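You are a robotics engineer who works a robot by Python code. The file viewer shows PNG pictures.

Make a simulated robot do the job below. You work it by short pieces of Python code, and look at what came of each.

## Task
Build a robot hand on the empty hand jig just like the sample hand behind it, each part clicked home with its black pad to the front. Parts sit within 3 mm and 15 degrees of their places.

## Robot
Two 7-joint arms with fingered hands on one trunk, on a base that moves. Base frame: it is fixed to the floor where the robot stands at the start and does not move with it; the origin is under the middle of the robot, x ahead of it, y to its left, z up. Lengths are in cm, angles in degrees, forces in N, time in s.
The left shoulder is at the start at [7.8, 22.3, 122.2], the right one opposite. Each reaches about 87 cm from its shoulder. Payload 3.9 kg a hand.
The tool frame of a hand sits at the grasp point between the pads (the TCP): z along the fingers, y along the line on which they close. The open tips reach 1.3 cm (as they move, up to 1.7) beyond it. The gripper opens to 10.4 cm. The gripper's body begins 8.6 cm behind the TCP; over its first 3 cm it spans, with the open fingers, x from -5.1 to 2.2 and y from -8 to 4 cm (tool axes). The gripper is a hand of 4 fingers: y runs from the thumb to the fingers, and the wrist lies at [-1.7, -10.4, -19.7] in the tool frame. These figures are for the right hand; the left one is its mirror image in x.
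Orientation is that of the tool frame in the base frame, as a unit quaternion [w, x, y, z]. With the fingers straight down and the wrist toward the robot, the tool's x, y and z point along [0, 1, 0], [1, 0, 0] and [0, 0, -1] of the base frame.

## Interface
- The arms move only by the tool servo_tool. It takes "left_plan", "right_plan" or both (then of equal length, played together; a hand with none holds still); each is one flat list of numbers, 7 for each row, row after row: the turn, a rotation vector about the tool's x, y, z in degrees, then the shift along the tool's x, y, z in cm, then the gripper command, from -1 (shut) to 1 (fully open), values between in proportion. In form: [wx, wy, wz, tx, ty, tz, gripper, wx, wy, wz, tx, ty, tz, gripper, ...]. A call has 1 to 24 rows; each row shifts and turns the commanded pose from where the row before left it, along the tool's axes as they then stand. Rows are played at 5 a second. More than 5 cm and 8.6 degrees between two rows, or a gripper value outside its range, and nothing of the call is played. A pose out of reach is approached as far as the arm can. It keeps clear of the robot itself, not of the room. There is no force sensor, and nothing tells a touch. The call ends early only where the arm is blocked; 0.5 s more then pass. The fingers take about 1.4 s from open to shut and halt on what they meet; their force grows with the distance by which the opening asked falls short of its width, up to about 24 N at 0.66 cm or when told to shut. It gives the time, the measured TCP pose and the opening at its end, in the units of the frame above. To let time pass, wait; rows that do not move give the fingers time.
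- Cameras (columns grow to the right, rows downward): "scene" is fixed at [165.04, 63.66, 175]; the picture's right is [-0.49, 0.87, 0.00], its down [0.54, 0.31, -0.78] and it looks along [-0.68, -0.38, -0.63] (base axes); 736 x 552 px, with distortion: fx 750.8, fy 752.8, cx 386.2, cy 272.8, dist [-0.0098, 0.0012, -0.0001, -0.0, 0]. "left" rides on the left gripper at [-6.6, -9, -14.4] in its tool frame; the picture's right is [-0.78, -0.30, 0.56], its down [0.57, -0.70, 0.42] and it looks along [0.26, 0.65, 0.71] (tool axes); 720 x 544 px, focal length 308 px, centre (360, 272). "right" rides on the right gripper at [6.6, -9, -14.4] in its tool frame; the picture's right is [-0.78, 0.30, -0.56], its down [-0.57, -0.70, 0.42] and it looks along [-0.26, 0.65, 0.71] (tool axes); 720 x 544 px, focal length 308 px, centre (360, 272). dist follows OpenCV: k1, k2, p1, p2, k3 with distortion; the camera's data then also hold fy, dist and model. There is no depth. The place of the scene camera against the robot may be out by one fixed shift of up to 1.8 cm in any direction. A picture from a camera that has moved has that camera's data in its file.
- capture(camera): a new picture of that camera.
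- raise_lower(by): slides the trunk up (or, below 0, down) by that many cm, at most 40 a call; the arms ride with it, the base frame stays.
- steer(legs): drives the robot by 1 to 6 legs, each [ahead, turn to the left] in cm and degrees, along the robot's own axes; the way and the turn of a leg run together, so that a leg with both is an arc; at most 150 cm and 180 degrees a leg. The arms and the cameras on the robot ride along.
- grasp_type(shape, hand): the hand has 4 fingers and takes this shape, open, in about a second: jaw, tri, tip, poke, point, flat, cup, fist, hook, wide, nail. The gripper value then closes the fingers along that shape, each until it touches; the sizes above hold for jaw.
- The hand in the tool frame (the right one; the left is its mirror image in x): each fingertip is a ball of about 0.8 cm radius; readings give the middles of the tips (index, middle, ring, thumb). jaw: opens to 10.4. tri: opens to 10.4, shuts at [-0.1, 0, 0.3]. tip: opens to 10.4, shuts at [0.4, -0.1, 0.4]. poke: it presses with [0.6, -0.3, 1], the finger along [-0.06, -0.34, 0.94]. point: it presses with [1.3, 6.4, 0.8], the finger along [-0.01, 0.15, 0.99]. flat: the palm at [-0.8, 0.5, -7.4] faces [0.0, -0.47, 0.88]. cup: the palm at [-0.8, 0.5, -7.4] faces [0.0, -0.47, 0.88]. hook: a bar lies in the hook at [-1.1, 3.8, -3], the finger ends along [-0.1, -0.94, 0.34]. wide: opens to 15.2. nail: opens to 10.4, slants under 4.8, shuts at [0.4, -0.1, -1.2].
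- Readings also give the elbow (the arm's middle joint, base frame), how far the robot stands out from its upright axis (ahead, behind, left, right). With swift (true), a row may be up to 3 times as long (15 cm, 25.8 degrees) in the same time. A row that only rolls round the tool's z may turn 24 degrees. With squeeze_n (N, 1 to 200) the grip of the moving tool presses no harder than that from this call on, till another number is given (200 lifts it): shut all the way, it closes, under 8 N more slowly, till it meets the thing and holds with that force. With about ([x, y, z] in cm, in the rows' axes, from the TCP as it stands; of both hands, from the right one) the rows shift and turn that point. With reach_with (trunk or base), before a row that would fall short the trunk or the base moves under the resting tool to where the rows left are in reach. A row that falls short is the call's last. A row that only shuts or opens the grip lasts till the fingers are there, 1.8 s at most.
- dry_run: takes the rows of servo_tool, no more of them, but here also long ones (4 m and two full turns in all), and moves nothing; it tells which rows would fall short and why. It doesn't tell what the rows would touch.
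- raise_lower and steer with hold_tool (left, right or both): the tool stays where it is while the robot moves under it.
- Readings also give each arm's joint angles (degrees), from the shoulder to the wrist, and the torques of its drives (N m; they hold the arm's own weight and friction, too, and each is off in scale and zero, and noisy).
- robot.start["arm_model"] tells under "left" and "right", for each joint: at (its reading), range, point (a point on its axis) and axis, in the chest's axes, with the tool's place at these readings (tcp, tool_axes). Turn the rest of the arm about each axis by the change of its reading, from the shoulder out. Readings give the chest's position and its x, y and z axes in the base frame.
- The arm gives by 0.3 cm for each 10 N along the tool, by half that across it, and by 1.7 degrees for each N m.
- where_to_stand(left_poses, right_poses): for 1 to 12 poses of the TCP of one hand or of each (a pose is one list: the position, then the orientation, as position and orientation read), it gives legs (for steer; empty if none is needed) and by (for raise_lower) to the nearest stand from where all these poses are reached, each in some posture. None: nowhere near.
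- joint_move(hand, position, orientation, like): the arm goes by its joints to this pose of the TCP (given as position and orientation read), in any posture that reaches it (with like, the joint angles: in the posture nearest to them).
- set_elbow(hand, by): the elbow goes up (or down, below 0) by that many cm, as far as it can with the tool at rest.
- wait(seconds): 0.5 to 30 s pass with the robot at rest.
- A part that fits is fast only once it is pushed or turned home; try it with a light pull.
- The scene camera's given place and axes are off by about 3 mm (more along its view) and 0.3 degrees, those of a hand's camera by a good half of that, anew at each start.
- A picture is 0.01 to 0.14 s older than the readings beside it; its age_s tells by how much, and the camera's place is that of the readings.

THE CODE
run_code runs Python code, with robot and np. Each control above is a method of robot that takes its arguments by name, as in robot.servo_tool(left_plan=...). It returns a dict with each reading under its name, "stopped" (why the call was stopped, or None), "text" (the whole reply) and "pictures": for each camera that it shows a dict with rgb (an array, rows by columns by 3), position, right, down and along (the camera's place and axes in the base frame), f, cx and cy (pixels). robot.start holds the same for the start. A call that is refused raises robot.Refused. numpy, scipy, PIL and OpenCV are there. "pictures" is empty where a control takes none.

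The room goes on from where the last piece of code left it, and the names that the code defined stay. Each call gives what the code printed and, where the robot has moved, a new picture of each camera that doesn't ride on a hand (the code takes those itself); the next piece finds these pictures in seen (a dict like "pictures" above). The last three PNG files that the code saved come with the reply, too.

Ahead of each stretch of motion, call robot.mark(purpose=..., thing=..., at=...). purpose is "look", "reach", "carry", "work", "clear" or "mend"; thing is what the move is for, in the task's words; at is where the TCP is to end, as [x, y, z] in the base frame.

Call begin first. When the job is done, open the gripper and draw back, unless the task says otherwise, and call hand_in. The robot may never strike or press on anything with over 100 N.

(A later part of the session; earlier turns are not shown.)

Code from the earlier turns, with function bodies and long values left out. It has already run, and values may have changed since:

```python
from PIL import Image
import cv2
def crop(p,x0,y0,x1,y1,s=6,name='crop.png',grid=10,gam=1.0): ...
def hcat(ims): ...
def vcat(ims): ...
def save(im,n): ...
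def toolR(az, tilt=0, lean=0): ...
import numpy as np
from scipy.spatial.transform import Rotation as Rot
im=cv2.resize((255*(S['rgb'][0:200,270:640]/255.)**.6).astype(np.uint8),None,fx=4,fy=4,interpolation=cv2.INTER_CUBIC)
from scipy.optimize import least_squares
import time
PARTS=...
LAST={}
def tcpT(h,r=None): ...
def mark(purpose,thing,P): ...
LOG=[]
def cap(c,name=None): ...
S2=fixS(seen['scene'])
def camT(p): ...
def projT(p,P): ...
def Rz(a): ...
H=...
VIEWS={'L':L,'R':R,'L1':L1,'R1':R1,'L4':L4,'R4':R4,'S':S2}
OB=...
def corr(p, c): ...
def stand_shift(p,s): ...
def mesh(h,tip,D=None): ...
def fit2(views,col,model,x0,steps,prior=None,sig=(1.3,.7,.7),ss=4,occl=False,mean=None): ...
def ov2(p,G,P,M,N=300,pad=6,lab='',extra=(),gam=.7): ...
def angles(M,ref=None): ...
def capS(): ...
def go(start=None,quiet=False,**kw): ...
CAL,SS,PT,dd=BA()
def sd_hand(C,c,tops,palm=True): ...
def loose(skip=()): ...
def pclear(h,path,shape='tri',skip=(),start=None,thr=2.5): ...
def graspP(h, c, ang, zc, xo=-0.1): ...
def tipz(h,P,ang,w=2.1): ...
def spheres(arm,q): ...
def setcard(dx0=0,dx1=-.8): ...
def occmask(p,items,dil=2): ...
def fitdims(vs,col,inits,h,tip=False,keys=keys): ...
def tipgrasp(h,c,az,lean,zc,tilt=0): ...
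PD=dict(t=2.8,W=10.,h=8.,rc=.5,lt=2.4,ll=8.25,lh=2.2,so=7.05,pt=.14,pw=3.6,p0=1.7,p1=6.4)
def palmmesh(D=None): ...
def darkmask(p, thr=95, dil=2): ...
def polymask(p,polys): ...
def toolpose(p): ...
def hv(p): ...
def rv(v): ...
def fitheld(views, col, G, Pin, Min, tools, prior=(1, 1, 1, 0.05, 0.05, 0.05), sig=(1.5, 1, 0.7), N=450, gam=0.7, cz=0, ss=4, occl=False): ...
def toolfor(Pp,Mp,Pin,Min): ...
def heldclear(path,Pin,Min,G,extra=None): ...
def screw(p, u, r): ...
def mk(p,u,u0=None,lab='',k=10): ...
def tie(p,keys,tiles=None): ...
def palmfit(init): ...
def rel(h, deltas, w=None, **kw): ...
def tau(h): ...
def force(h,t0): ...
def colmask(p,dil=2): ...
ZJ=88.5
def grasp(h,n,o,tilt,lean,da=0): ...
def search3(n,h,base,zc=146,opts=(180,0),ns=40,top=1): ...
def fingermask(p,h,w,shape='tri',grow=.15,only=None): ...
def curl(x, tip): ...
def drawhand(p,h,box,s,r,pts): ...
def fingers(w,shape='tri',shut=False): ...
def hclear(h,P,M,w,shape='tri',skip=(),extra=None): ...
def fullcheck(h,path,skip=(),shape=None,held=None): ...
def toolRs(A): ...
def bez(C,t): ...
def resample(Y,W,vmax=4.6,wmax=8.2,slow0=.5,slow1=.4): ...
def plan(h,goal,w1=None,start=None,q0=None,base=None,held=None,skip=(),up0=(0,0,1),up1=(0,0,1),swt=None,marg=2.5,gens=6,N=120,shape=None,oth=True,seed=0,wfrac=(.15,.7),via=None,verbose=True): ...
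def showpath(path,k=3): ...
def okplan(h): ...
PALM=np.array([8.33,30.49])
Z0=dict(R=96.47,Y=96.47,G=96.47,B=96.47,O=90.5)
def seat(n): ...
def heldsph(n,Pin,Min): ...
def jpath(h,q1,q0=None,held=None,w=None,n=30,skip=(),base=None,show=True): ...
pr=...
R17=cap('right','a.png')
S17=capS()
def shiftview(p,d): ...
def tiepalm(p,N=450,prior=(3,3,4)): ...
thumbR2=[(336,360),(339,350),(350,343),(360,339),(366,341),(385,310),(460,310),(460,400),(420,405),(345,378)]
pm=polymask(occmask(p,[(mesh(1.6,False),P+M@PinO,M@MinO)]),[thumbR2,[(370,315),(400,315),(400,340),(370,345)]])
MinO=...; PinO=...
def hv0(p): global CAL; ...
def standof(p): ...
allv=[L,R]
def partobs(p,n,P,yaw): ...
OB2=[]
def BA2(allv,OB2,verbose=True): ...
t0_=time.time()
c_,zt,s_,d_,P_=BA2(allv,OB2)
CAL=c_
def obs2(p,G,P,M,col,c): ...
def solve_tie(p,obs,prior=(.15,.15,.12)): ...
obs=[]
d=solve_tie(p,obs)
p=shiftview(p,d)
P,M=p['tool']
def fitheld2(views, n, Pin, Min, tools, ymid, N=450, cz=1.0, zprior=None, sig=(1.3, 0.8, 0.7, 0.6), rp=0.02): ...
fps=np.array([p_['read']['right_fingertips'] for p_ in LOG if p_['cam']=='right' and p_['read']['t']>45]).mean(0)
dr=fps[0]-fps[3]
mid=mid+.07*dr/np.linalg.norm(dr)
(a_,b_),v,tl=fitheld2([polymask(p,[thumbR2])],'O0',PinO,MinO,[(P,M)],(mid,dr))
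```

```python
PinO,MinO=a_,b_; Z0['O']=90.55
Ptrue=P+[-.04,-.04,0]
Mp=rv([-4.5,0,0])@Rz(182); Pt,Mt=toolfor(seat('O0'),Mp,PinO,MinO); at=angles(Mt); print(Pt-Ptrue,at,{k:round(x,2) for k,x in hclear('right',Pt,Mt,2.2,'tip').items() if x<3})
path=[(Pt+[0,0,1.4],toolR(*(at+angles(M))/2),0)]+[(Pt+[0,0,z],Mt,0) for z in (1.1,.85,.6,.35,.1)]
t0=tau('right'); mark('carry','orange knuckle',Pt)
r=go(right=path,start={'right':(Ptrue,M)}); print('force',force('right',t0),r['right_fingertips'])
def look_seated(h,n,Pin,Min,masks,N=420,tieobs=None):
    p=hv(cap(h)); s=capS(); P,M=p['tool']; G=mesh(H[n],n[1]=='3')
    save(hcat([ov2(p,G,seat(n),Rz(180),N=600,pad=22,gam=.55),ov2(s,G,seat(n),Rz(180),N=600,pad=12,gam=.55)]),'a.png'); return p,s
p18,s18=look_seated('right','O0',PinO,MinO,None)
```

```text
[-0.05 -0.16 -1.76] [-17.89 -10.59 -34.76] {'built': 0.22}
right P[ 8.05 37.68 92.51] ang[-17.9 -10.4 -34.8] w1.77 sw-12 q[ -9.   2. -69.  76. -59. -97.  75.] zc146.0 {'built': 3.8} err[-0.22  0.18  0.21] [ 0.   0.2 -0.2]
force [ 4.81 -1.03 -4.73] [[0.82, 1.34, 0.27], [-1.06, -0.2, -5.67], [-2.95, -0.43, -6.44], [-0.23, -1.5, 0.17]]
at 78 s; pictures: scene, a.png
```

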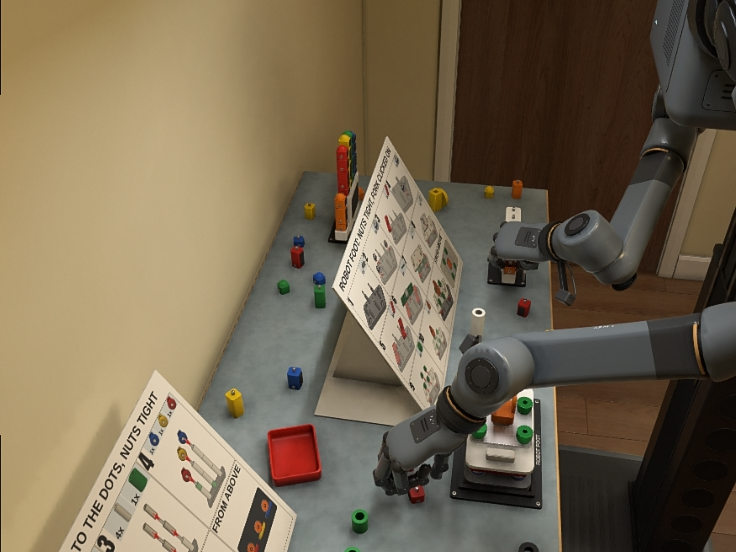

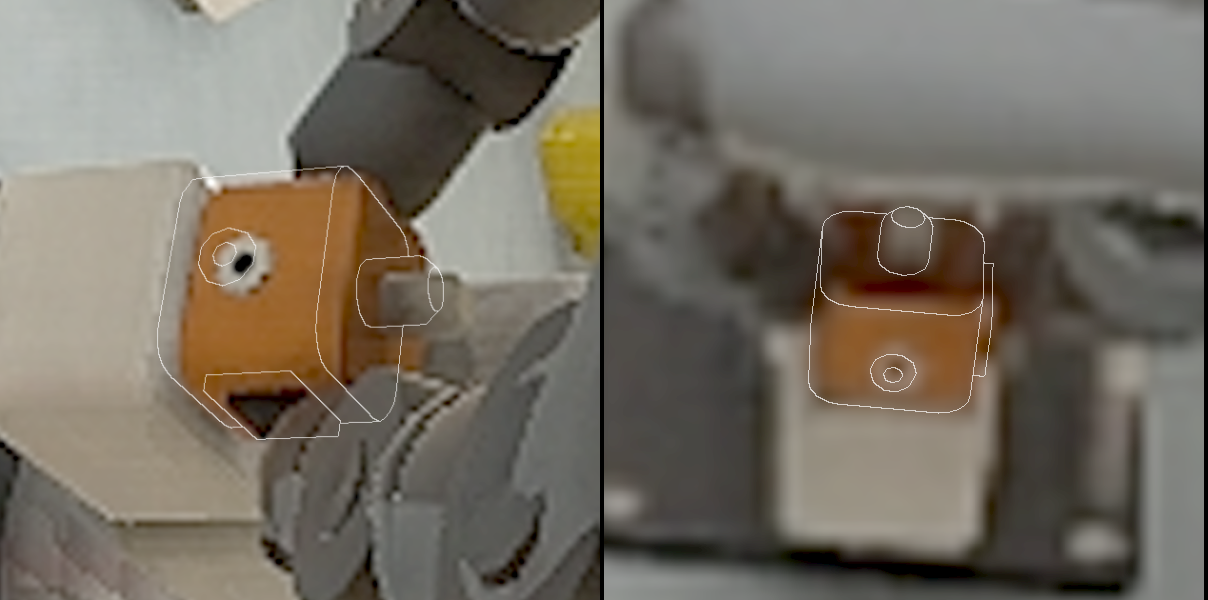

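```python
import inspect
import dis,io
def pseudo(f):
    # tiny expression-level decompiler for reading
    out=[];st=[]
    for ins in dis.get_instructions(f):
        out.append(f"{ins.opname.replace('LOAD_','L').replace('STORE_','S').replace('BINARY_','B')[:9]}:{ins.argrepr}" if ins.opname not in('RESUME','PRECALL','PUSH_NULL','CACHE','COPY_FREE_VARS','MAKE_CELL') else '')
    return ' '.join(o.split(':',1)[1] if o.split(':')[0] in('LFAST','LCONST','LGLOBAL','LDEREF','LNAME') else o for o in out if o).replace('NULL + ','').replace(' + NULL','')
import sys;print(sys.version)
for n in ['go','rel','force','state','rep','upd','tau','mkpath']:
    print('==',n);print(pseudo(globals()[n]))
```

```text
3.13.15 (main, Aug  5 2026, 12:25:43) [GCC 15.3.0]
== go
('left', 'right') GET_ITER: LFAST_AND:h SWAP: BUILD_MAP: SWAP: GET_ITER: FOR_ITER:to L3 SFAST_LFA:h, h kw CONTAINS_: POP_JUMP_:to L2 JUMP_BACK:to L1 h list kw LATTR:pop|self h CALL: CALL: MAP_ADD: JUMP_BACK:to L1 END_FOR: POP_TOP: SFAST:paths SFAST:h max <code object <genexpr> at 0x7f999a409830, file "<string>", line 26> MAKE_FUNC: paths LATTR:values|self CALL: GET_ITER: CALL: CALL: SFAST:n paths LATTR:values|self CALL: GET_ITER: FOR_ITER:to L5 SFAST_LFA:p, p p -1 BSUBSCR: BUILD_LIS: n len p CALL: BOP:- BOP:* BOP:+= SFAST:p JUMP_BACK:to L4 END_FOR: POP_TOP: paths LATTR:items|self CALL: GET_ITER: LFAST_AND:h LFAST_AND:p SWAP: BUILD_MAP: SWAP: GET_ITER: FOR_ITER:to L9 UNPACK_SE: SFAST_SFA:h, p h torows BUILD_LIS: start TO_BOOL: POP_JUMP_:to L7 LFAST_LFA:h, start CONTAINS_: POP_JUMP_:to L7 LFAST_LFA:start, h BSUBSCR: JUMP_FORW:to L8 tcpT h CALL: LIST_EXTE: p LIST_APPE: CALL_INTR:INTRINSIC_LIST_TO_TUPLE CALL_FUNC: MAP_ADD: JUMP_BACK:to L6 END_FOR: POP_TOP: SFAST:rows SFAST:h SFAST:p range 0 n 24 CALL: GET_ITER: FOR_ITER:to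 L18 SFAST:i paths GET_ITER: LFAST_AND:h SWAP: BUILD_MAP: SWAP: GET_ITER: FOR_ITER:to L12 SFAST_LFA:h, h qnow h CALL: MAP_ADD: JUMP_BACK:to L11 END_FOR: POP_TOP: SFAST:q0 SFAST:h upd robot LATTR:servo_tool () BUILD_MAP: rows LATTR:items|self CALL: GET_ITER: LFAST_AND:h LFAST_AND:v SWAP: BUILD_MAP: SWAP: GET_ITER: FOR_ITER:to L14 UNPACK_SE: SFAST_SFA:h, v h '_plan' BOP:+ v 7 i BOP:* 7 i 24 BOP:+ BOP:* BSLICE: MAP_ADD: JUMP_BACK:to L13 END_FOR: POP_TOP: SWAP: SFAST:v SFAST:h DICT_MERG: kw DICT_MERG: CALL_FUNC: CALL: SFAST:r paths GET_ITER: FOR_ITER:to L16 SFAST:h HIST LATTR:append|self LFAST_LFA:h, q0 h BSUBSCR: LFAST_LFA:paths, h BSUBSCR: LFAST_LFA:i, i 24 BOP:+ BSLICE: qnow h CALL: chestT CALL: BUILD_TUP: CALL: POP_TOP: JUMP_BACK:to L15 END_FOR: POP_TOP: r 'stopped' BSUBSCR: TO_BOOL: POP_JUMP_:to L17 JUMP_BACK:to L10 print 'STOPPED' r 'stopped' BSUBSCR: CALL: POP_TOP: print r 'text' BSUBSCR: None 300 BSLICE: CALL: POP_TOP: POP_TOP: JUMP_FORW:to L19 END_FOR: POP_TOP: paths LATTR:items|self CALL: GET_ITER: FOR_ITER:to L22 UNPACK_SE: SFAST_SFA:h, p p -1 BSUBSCR: 2 BSUBSCR: GRIP h SSUBSCR: p -1 BSUBSCR: None 2 BSLICE: CMD h SSUBSCR: quiet TO_BOOL: POP_JUMP_:to L21 JUMP_BACK:to L20 rep LFAST_LFA:h, p -1 BSUBSCR: CALL: POP_TOP: JUMP_BACK:to L20 END_FOR: POP_TOP: LFAST_CHE:r RETURN_VA: SWAP: POP_TOP: SWAP: SFAST:h RERAISE: SWAP: POP_TOP: SWAP: SFAST:p SFAST:h RERAISE: SWAP: POP_TOP: SWAP: SFAST:h RERAISE: SWAP: POP_TOP: SWAP: SFAST:v SFAST:h RERAISE:
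== rel
tcpT h CALL: UNPACK_SE: SFAST_SFA:P, M w POP_JUMP_:to L1 GRIP h BSUBSCR: JUMP_FORW:to L2 w SFAST:w go () 'quiet' True BUILD_MAP: LFAST_LFA:h, deltas GET_ITER: LFAST_AND:d SWAP: BUILD_LIS: SWAP: GET_ITER: FOR_ITER:to L6 SFAST_LFA:d, P np LATTR:array|self d None 3 BSLICE: float CALL: BOP:+ M len d CALL: 3 COMPARE_O:bool(>) POP_JUMP_:to L4 d 3 BSUBSCR: JUMP_FORW:to L5 w BUILD_TUP: LIST_APPE: JUMP_BACK:to L3 END_FOR: POP_TOP: SWAP: SFAST:d BUILD_MAP: DICT_MERG: kw DICT_MERG: CALL_FUNC: RETURN_VA: SWAP: POP_TOP: SWAP: SFAST:d RERAISE:
== force
ARM h BSUBSCR: LATTR:fk|self qnow h CALL: CALL: UNPACK_SE: SFAST_SFA:t, Mc SFAST_SFA:P_, A_ np LATTR:cross|self LFAST_LFA:A_, t P_ BOP:- 100 BOP:/ CALL: SFAST:J chestT CALL: UNPACK_SE: SFAST_SFA:Rb, _ np LATTR:array|self BUILD_LIS: (1, 1, 1, 1.3, 3, 3, 3.0) LIST_EXTE: CALL: SFAST:w Rb np LATTR:linalg LATTR:lstsq|self LFAST_LFA:J, w None None BUILD_SLI: None BUILD_TUP: BSUBSCR: BOP:* tau h CALL: t0 BOP:- w BOP:* None ('rcond',) CALL_KW: 0 BSUBSCR: BOP:@ RETURN_VA:
== state
tcpT h CALL: UNPACK_SE: SFAST_SFA:P, M P angles LFAST_LFA:M, ref CALL: GRIP h BSUBSCR: BUILD_TUP: RETURN_VA:
== rep
tcpT h CALL: UNPACK_SE: SFAST_SFA:P, M chestT CALL: UNPACK_SE: SFAST_SFA:Rb, pb clear ARM h BSUBSCR: qnow h CALL: LFAST_LFA:Rb, pb BUILD_MAP: EXTRA DICT_UPDA: other h CALL: DICT_UPDA: True ('names',) CALL_KW: SFAST:D h FORMAT_SI: ' P' P LATTR:round|self 2 CALL: FORMAT_SI: ' ang' angles M CALL: LATTR:round|self 1 CALL: FORMAT_SI: ' w' LAST h '_gripper_width' BOP:+ BSUBSCR: FORMAT_SI: ' sw' swivel h qnow h CALL: CALL: '.0f' FORMAT_WI: ' q' qnow h CALL: LATTR:round|self 0 CALL: FORMAT_SI: ' zc' pb 2 BSUBSCR: '.1f' FORMAT_WI: ' ' summ D CALL: FORMAT_SI: BUILD_STR: SFAST:s goal POP_JUMP_:to L1 s ' err' LFAST_LFA:P, goal 0 BSUBSCR: BOP:- LATTR:round|self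 2 CALL: FORMAT_SI: ' ' np LATTR:degrees|self Rot LATTR:from_matrix|self LFAST_LFA:M, goal 1 BSUBSCR: LATTR:T BOP:@ CALL: LATTR:as_rotvec|self CALL: CALL: LATTR:round|self 1 CALL: FORMAT_SI: BUILD_STR: BOP:+= SFAST:s print s CALL: POP_TOP: RETURN_CO:None
== upd
r LATTR:items|self CALL: GET_ITER: LFAST_AND:k LFAST_AND:v SWAP: BUILD_MAP: SWAP: GET_ITER: FOR_ITER:to L3 UNPACK_SE: SFAST_SFA:k, v k 'pictures' COMPARE_O:bool(!=) POP_JUMP_:to L2 JUMP_BACK:to L1 LFAST_LFA:k, v MAP_ADD: JUMP_BACK:to L1 END_FOR: POP_TOP: SWAP: SFAST:v SFAST:k SGLOBAL:LAST r RETURN_VA: SWAP: POP_TOP: SWAP: SFAST:v SFAST:k RERAISE:
== tau
np LATTR:array|self LAST h '_joint torques' BOP:+ BSUBSCR: float CALL: RETURN_VA:
== mkpath
np LATTR:array|self wps GET_ITER: LFAST_AND:w SWAP: BUILD_LIS: SWAP: GET_ITER: FOR_ITER:to L2 SFAST:w np LATTR:r_ w 0 BSUBSCR: w 1 BSUBSCR: w 2 BSUBSCR: BUILD_TUP: BSUBSCR: LIST_APPE: JUMP_BACK:to L1 END_FOR: POP_TOP: SWAP: SFAST:w float CALL: SFAST:X np LATTR:maximum|self np LATTR:maximum|self np LATTR:linalg LATTR:norm|self np LATTR:diff|self X None None BUILD_SLI: None 3 BUILD_SLI: BUILD_TUP: BSUBSCR: 0 ('axis',) CALL_KW: 1 ('axis',) CALL_KW: vmax BOP:/ np LATTR:linalg LATTR:norm|self np LATTR:diff|self X None None BUILD_SLI: 3 6 BUILD_SLI: BUILD_TUP: BSUBSCR: 0 ('axis',) CALL_KW: 1 ('axis',) CALL_KW: wmax BOP:/ CALL: 0.001 CALL: SFAST:d np LATTR:r_ 0 np LATTR:cumsum|self d CALL: BUILD_TUP: BSUBSCR: SFAST:s PchipInterpolator LFAST_LFA:s, X CALL: SFAST:f np LATTR:linspace|self 0 s -1 BSUBSCR: 400 CALL: SFAST_LFA:ss, f ss CALL: SFAST:Y Rot LATTR:from_matrix|self np LATTR:array|self Y GET_ITER: LFAST_AND:y SWAP: BUILD_LIS: SWAP: GET_ITER: FOR_ITER:to L4 SFAST:y toolR y 3 6 BSLICE: CALL_FUNC: LIST_APPE: JUMP_BACK:to L3 END_FOR: POP_TOP: SWAP: SFAST:y CALL: CALL: SFAST:Rr np LATTR:maximum|self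 np LATTR:linalg LATTR:norm|self np LATTR:diff|self Y None None BUILD_SLI: None 3 BUILD_SLI: BUILD_TUP: BSUBSCR: 0 ('axis',) CALL_KW: 1 ('axis',) CALL_KW: vmax BOP:/ np LATTR:degrees|self Rr None -1 BSLICE: LATTR:inv|self CALL: Rr 1 None BSLICE: BOP:* LATTR:magnitude|self CALL: CALL: wmax BOP:/ CALL: 1e-07 BOP:+ SFAST:dl np LATTR:r_ 0 np LATTR:cumsum|self dl CALL: BUILD_TUP: BSUBSCR: SFAST:l ease BUILD_TUP: <code object prof at 0x7f999b778710, file "<string>", line 13> MAKE_FUNC: SET_FUNCT:closure SFAST:prof 1 SFAST:m prof m CALL: LATTR:sum|self CALL: l -1 BSUBSCR: COMPARE_O:bool(<) POP_JUMP_:to L6 m 1 BOP:+= SFAST:m prof m CALL: LATTR:sum|self CALL: l -1 BSUBSCR: COMPARE_O:bool(<) POP_JUMP_:to L6 JUMP_BACK:to L5 max m n COPY: TO_BOOL: POP_JUMP_:to L7 POP_TOP: 0 CALL: SFAST:m prof m CALL: SFAST:v f np LATTR:interp|self np LATTR:cumsum|self v CALL: v LATTR:sum|self CALL: BOP:/ l -1 BSUBSCR: BOP:* LFAST_LFA:l, ss CALL: CALL: SFAST:Z Z GET_ITER: LFAST_AND:z SWAP: BUILD_LIS: SWAP: GET_ITER: FOR_ITER:to L9 SFAST:z z None 3 BSLICE: toolR z 3 6 BSLICE: CALL_FUNC: z 6 BSUBSCR: BUILD_TUP: LIST_APPE: JUMP_BACK:to L8 END_FOR: POP_TOP: SWAP: SFAST:z RETURN_VA: SWAP: POP_TOP: SWAP: SFAST:w RERAISE: SWAP: POP_TOP: SWAP: SFAST:y RERAISE: SWAP: POP_TOP: SWAP: SFAST:z RERAISE:
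at 78 s; pictures: none, as the robot has not moved
```

```python
t0=tau('right');Pa,Ma=tcpT('right');print(Pa,LAST['right_gripper_width'])
mark('work','orange knuckle (thumb)',Pa+[0,0,-0.3])
r=rel('right',[(0,0,-0.25),(0,0,-0.5),(0,0,-0.75),(0,0,-0.75)])
print(tcpT('right')[0]-Pa, force('right',t0).round(1), LAST['right_gripper_width'], r['stopped'])
pr=hv(cap('right','o0_press'))
print(pr.keys())
from PIL import Image
im=Image.fromarray(pr['rgb']);im.save('a.png')
```

```text
[ 8.05 37.68 92.51] 1.77
[ 0.05  0.02 -0.25] [ 1.7  0.1 -9.7] 1.68 None
Traceback (most recent call last):
  File "code83", line 5, in <module>
    pr=hv(cap('right','o0_press'))
          ~~~^^^^^^^^^^^^^^^^^^^^
  File "code14", line 18, in cap
    if name: save(cv2.resize(p['rgb'],None,fx=2,fy=2,interpolation=cv2.INTER_CUBIC),name)
             ~~~~^^^^^^^^^^^^^^^^^^^^^^^^^^^^^^^^^^^^^^^^^^^^^^^^^^^^^^^^^^^^^^^^^^^^^^^^
  File "code7", line 21, in save
    def save(im,n): Image.fromarray(im).save(n)
                    ~~~~~~~~~~~~~~~~~~~~~~~~^^^
ValueError: unknown file extension:
at 80 s; pictures: scene
```

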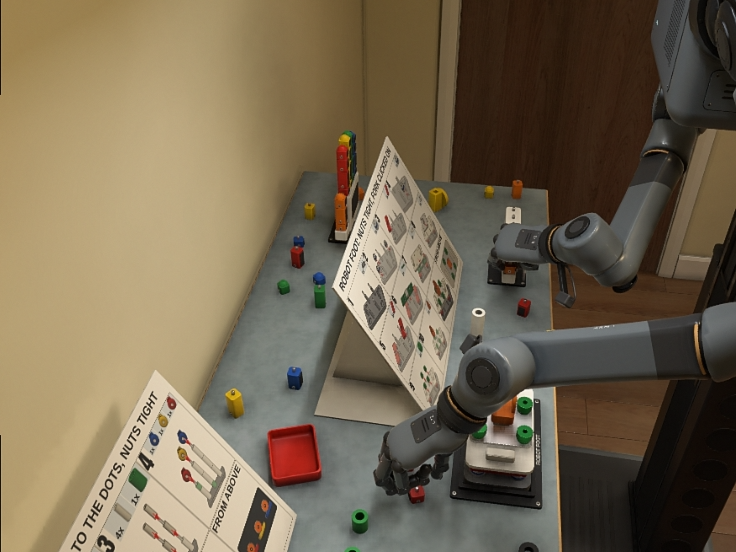

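```python
pr=hv(cap('right','a.png'))
print(pr.keys())
print(pseudo(look_seated))
print(pseudo(ov2))
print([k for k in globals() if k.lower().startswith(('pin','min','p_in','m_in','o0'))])
```

```text
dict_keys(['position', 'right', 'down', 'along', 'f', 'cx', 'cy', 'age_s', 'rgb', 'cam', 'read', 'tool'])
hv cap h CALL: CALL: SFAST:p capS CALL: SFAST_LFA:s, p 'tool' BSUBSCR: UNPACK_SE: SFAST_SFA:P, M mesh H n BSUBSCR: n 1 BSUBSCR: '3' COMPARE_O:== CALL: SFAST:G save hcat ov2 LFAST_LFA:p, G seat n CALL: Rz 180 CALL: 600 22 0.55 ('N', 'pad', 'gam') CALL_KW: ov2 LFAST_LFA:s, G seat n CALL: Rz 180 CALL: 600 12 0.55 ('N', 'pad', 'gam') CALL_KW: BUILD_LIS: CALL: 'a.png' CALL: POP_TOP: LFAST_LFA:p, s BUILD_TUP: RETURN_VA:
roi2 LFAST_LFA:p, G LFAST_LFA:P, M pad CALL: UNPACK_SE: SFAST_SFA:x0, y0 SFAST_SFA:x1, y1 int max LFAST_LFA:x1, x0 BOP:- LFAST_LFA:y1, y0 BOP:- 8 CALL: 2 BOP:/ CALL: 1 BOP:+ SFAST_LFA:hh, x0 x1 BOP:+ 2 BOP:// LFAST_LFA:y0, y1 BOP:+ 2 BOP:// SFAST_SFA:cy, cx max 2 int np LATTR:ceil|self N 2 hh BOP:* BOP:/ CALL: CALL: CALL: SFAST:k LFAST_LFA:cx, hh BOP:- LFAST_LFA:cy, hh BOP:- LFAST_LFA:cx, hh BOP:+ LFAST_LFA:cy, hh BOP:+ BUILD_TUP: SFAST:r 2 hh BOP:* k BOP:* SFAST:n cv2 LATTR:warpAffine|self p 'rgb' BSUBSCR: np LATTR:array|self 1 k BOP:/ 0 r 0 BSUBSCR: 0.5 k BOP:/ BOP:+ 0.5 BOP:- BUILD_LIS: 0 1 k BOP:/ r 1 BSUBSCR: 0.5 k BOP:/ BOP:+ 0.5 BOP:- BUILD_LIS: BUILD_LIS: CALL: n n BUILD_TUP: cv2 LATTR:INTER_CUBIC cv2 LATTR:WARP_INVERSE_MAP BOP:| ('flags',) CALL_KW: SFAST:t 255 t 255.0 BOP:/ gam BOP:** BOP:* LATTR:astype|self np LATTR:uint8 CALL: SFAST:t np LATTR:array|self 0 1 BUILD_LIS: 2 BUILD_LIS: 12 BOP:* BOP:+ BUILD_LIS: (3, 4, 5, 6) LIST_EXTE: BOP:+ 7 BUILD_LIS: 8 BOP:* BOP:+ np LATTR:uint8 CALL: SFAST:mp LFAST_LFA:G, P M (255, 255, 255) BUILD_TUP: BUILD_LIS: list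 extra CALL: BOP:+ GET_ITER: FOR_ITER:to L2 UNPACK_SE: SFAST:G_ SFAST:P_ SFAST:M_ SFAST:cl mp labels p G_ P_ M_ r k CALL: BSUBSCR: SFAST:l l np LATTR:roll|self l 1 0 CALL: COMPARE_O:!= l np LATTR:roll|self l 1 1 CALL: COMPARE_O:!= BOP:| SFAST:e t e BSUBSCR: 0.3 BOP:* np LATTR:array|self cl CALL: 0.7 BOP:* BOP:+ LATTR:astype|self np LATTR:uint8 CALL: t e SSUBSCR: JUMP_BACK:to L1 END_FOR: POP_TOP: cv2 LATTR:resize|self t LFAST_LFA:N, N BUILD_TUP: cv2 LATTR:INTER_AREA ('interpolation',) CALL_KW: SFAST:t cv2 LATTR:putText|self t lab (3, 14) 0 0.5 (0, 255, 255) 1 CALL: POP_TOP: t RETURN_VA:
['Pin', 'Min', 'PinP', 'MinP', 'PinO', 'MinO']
at 80 s; pictures: a.png
```

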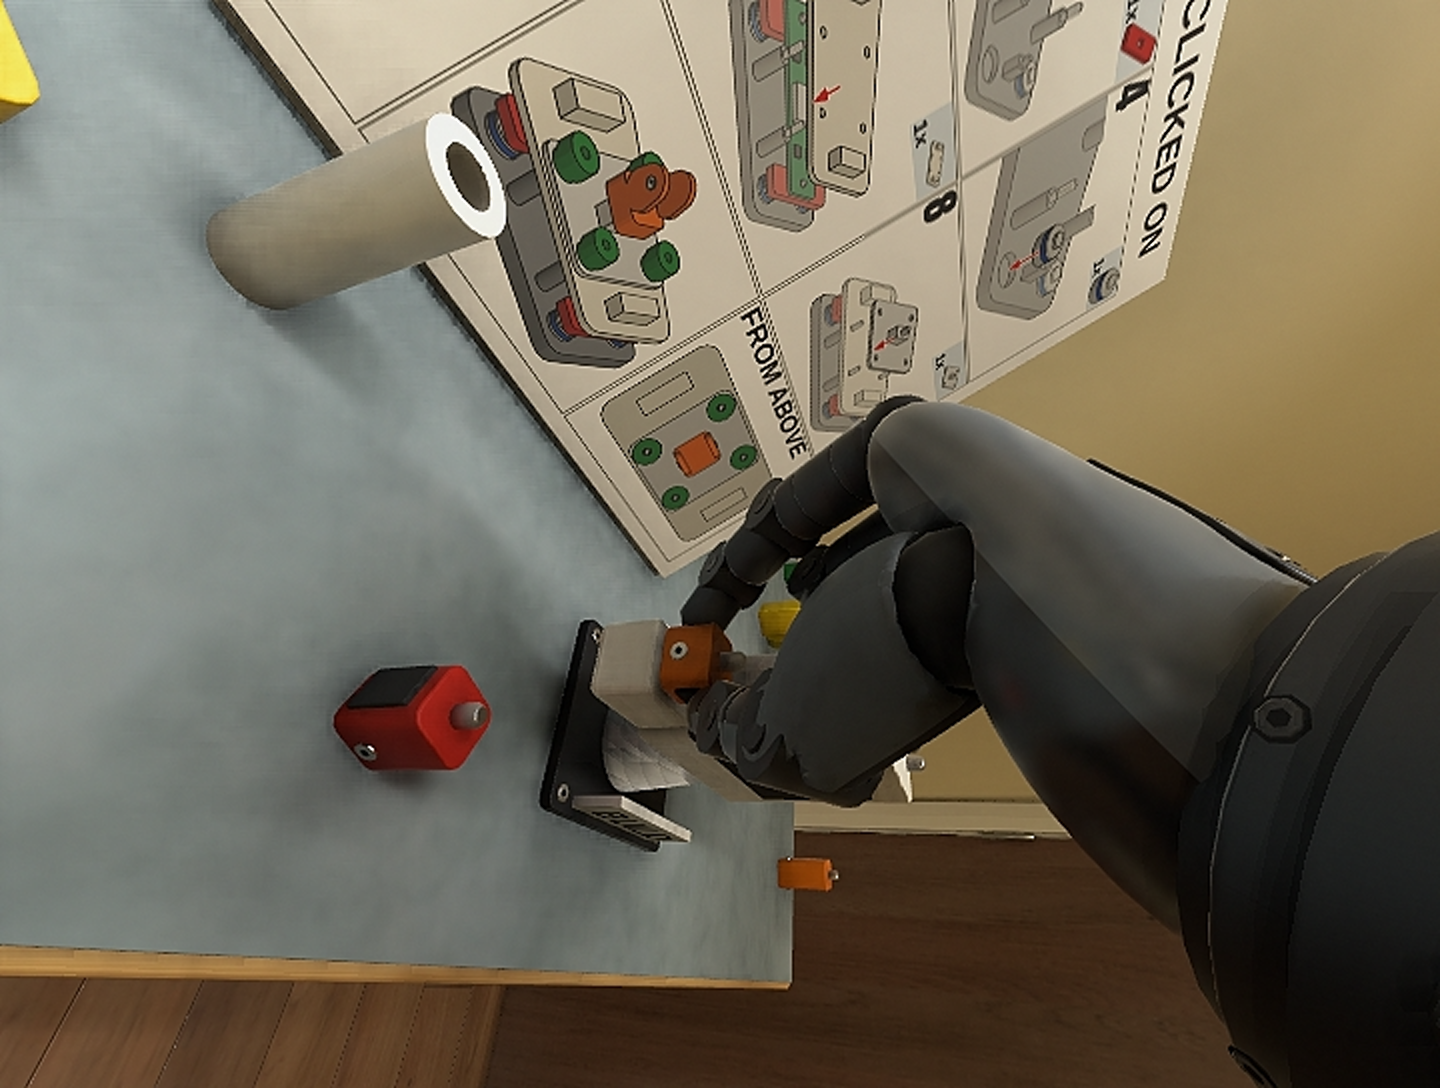

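```python
p1,s1=look_seated('right','O0',PinO,MinO,None)
crop(p1,320,295,380,365,s=14,name='b.png',gam=0.6)
```

```text
at 80 s; pictures: a.png, b.png
```

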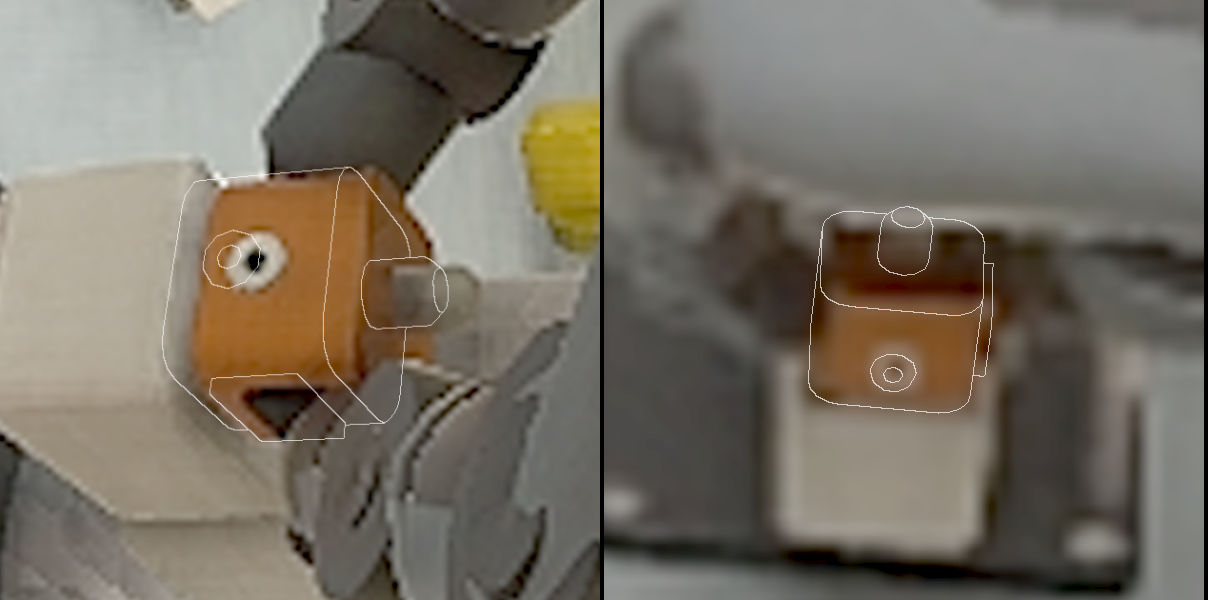

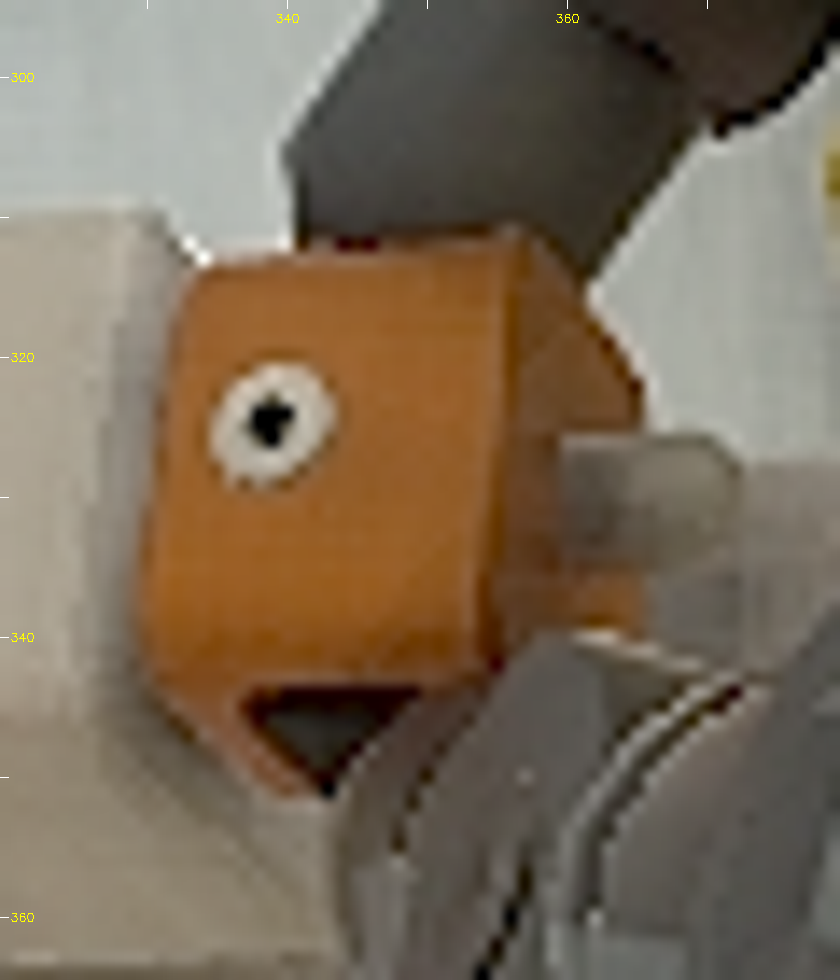

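```python
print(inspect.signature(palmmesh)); print(pseudo(tiepalm)); print(pseudo(palmmesh)); print(pseudo(solve_tie));print(pseudo(obs2));print(pseudo(shiftview))
print(PT)
```

```text
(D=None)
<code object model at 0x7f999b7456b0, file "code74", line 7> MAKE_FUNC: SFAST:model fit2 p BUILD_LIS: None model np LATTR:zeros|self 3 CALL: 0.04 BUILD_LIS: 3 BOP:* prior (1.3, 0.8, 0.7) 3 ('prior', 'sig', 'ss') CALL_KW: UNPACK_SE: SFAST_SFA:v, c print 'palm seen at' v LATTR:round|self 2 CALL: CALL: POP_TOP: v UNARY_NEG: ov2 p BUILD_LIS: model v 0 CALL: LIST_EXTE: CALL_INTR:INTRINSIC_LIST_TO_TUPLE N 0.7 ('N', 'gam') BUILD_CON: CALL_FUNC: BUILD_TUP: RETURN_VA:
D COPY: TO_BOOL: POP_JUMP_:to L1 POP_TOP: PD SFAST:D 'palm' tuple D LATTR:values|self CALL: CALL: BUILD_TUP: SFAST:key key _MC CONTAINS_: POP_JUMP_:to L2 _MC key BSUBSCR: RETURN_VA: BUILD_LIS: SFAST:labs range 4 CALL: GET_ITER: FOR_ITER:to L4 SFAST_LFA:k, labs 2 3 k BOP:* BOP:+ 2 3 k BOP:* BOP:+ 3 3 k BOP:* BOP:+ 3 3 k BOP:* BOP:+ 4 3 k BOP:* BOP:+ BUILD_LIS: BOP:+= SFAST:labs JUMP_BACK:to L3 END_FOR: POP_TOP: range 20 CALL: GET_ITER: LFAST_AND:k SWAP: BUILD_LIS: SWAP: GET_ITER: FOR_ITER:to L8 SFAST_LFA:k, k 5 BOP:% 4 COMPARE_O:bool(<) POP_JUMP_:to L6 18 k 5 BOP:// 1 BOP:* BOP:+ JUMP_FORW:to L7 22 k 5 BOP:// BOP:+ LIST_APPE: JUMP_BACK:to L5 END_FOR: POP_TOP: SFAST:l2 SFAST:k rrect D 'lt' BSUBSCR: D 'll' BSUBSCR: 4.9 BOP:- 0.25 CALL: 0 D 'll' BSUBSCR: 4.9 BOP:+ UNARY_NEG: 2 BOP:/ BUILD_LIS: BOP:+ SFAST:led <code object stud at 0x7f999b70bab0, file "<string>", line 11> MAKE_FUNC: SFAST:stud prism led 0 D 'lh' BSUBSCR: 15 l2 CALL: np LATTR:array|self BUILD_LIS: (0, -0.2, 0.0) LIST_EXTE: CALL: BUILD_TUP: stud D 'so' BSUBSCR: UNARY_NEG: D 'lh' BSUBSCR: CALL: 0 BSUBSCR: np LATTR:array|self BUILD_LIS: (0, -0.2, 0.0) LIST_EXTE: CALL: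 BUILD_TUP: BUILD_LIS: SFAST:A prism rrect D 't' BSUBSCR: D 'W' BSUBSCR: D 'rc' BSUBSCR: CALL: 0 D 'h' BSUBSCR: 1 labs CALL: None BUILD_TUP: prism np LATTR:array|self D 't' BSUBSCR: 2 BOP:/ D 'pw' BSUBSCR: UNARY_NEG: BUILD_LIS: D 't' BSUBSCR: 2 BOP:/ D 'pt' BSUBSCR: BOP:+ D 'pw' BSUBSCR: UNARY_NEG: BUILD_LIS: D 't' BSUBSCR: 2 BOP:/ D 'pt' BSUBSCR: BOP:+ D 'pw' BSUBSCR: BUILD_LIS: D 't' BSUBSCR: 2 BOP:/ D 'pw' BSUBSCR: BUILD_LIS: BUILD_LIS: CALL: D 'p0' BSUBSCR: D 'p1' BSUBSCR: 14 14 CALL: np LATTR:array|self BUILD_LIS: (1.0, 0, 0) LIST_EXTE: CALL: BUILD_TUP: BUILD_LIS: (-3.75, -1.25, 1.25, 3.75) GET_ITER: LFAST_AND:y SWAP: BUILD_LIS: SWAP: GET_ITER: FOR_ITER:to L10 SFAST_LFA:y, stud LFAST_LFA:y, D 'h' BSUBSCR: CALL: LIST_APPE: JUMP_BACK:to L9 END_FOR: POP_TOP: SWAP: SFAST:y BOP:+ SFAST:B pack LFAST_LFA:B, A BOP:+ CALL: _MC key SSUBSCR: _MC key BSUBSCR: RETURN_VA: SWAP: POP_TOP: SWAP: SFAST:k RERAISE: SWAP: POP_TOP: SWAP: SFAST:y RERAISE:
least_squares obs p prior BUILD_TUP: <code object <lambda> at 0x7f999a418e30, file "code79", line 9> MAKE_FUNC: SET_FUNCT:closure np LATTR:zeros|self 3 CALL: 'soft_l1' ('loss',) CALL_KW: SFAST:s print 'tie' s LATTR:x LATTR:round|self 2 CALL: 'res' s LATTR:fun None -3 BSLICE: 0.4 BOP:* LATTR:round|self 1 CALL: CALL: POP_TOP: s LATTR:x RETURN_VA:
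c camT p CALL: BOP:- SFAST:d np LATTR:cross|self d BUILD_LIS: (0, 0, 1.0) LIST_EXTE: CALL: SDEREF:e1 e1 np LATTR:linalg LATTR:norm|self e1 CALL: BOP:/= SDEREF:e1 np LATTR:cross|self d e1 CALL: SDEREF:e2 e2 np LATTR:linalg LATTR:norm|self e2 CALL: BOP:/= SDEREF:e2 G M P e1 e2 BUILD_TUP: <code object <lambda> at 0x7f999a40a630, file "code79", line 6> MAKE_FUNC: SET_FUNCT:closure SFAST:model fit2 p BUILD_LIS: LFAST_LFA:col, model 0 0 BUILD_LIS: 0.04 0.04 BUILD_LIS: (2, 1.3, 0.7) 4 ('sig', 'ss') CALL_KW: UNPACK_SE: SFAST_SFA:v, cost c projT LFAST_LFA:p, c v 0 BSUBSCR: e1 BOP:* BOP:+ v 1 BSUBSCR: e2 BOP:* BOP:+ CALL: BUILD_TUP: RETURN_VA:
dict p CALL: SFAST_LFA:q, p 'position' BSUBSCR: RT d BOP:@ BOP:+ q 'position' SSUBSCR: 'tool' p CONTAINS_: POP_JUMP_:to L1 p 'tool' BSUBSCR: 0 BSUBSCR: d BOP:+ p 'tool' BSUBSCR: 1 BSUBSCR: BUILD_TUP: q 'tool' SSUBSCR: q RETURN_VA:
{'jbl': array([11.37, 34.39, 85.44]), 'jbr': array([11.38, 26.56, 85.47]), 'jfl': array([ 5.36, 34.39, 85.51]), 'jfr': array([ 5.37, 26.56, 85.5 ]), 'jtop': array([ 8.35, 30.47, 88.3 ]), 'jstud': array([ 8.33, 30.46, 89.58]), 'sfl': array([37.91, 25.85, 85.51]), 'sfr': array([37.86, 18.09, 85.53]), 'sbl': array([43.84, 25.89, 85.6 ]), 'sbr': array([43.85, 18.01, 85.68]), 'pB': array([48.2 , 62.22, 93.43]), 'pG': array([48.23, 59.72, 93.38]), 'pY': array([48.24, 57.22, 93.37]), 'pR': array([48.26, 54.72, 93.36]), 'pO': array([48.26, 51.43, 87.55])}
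at 80 s; pictures: none, as the robot has not moved
```

```python
G0m=mesh(1.6,False);PM=palmmesh()
Ppalm=np.r_[PALM,ZJ]
d,tile=tiepalm(p1)
print(d)
q=shiftview(p1,d)
t1=ov2(p1,G0m,seat('O0'),Rz(180),N=700,pad=40,extra=[(PM,Ppalm,Rz(180),(0,255,255))],gam=0.6)
t2=ov2(q,G0m,seat('O0'),Rz(180),N=700,pad=40,extra=[(PM,Ppalm,Rz(180),(0,255,255))],gam=0.6)
save(hcat([t1,t2]),'a.png')
print(PD)
```

```text
palm seen at [ 0.13 -0.68 -0.1 ]
[-0.13  0.68  0.1 ]
{'t': 2.77, 'W': 9.96, 'h': 7.95, 'rc': 0.5, 'lt': 2.4, 'll': 8.2, 'lh': 2.0, 'so': 7.07, 'pt': 0.14, 'pw': 3.35, 'p0': 1.95, 'p1': 6.4}
at 80 s; pictures: a.png
```

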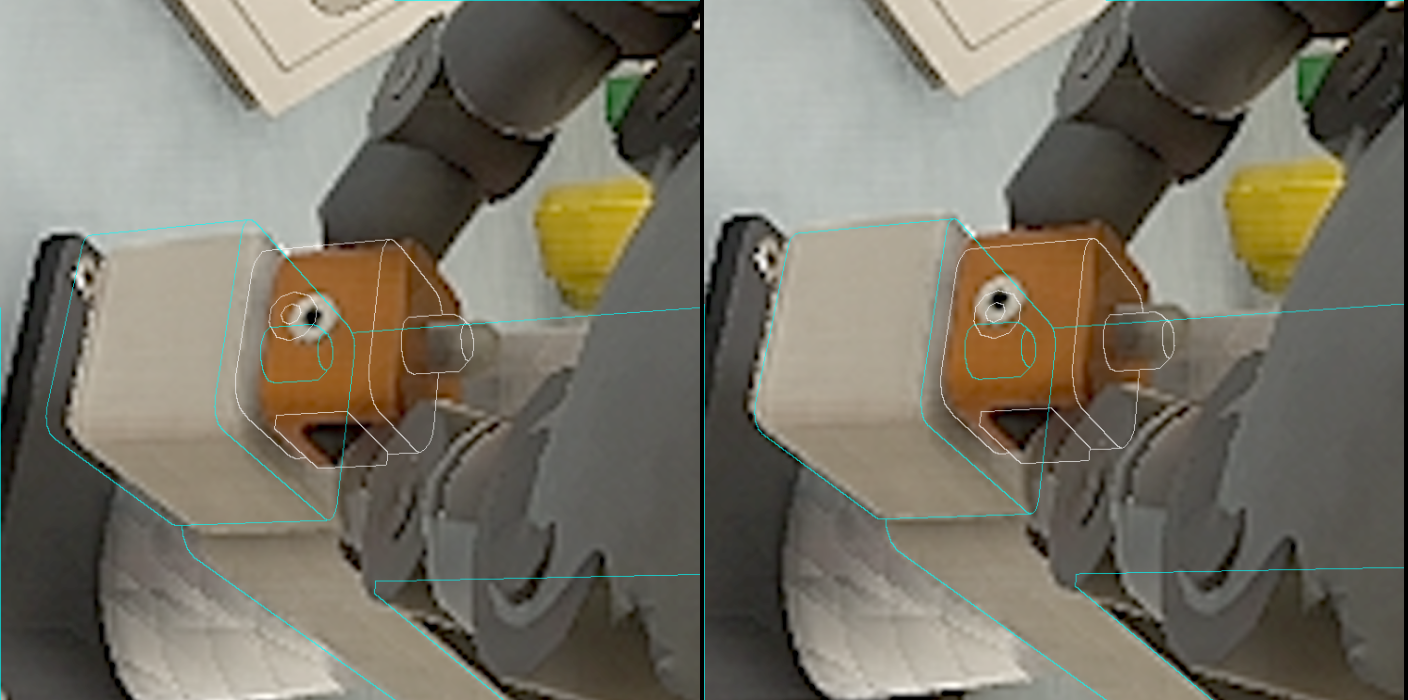

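```python
Pb=tcpT('right')[0]
r=rel('right',[(0,0,-0.22),(0,0,-0.45)])
print('press',(tcpT('right')[0]-Pa).round(2), force('right',t0).round(1), LAST['right_gripper_width'], r['stopped'])
p2=hv(cap('right'))
r=rel('right',[(0,0,0.5),(0,0,1.0),(0,0,1.3),(0,0,1.45)])
print('pull',(tcpT('right')[0]-Pa).round(2), force('right',t0).round(1), LAST['right_gripper_width'], r['stopped'])
p3=hv(cap('right'))
ts=[ov2(p,G0m,seat('O0'),Rz(180),N=480,pad=25,extra=[(PM,Ppalm,Rz(180),(0,255,255))],gam=0.6) for p in (p1,p2,p3)]
save(hcat(ts),'a.png')
```

```text
press [ 0.16  0.19 -0.54] [  3.2  -1.5 -14.8] 1.69 None
pull [ 0.11 -0.1   0.08] [-2.  -4.2  4.8] 1.57 None
at 81 s; pictures: scene, a.png
```

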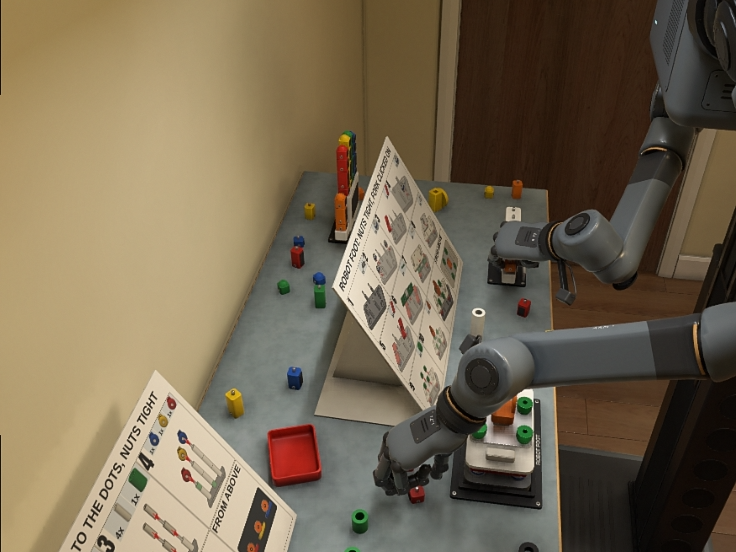

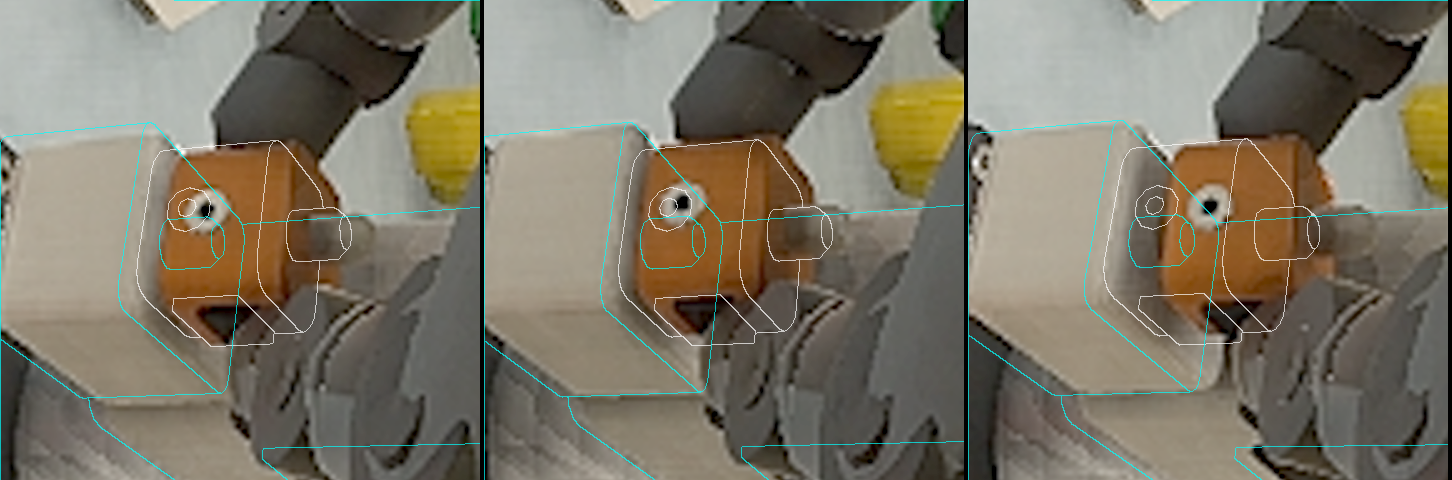

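```python
def zoom(p,x0,y0,x1,y1,s=10,gam=0.6):
    t=cv2.resize(p['rgb'][y0:y1,x0:x1],None,fx=s,fy=s,interpolation=cv2.INTER_CUBIC)
    return (255*(t/255.)**gam).astype(np.uint8)
save(hcat([zoom(p,290,295,385,375,s=6) for p in (p1,p2,p3)]),'a.png')
save(vcat([zoom(p,330,200,520,420,s=3) for p in (p2,p3)]),'b.png')
for p in (p1,p2,p3): print(p['tool'][0].round(2),angles(p['tool'][1]).round(1))
print(PinO,Rot.from_matrix(MinO).as_rotvec(degrees=True))
for p in (p1,p2,p3):
    P,M=p['tool'];print((P+M@PinO).round(2),Rot.from_matrix(M@MinO@Rz(180).T).as_rotvec(degrees=True).round(1))
print(seat('O0'))
for k in LAST: 
    if k.startswith('right'): print(k,LAST[k])
```

```text
[ 8.05 37.67 92.27] [-18.5 -11.  -34.8]
[ 8.11 37.83 92.04] [-18.6 -11.1 -34.7]
[ 8.18 37.57 92.66] [-17.7 -10.4 -34.7]
[ 1.01 -0.2   1.29] [  93.66 -125.6   -34.79]
[ 8.12 37.73 90.62] [-4.6 -0.2  1.6]
[ 8.19 37.89 90.39] [-4.5 -0.4  1.6]
[ 8.24 37.64 91.02] [-4.4  0.2  2.1]
[ 8.33 37.56 90.55]
right_position [61.38, 29.85, 92.59]
right_orientation [0.096, 0.949, 0.057, -0.293]
right_gripper_width 1.57
right_shape tip
right_fingertips [[0.82, 1.34, 0.27], [-1.06, -0.2, -5.67], [-2.95, -0.43, -6.44], [-0.71, -1.31, 0.11]]
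right_joint angles [-8.6, 2.3, -70.1, 76.3, -57.7, -97.5, 75.3]
right_joint torques [2.09, -6.94, -0.26, 3.69, -0.95, -1.02, -0.27]
right_elbow [36.41, 48.09, 116.77]
right joints allow a turn about the tool's z of [20.0, -220.0]
at 81 s; pictures: a.png, b.png
```

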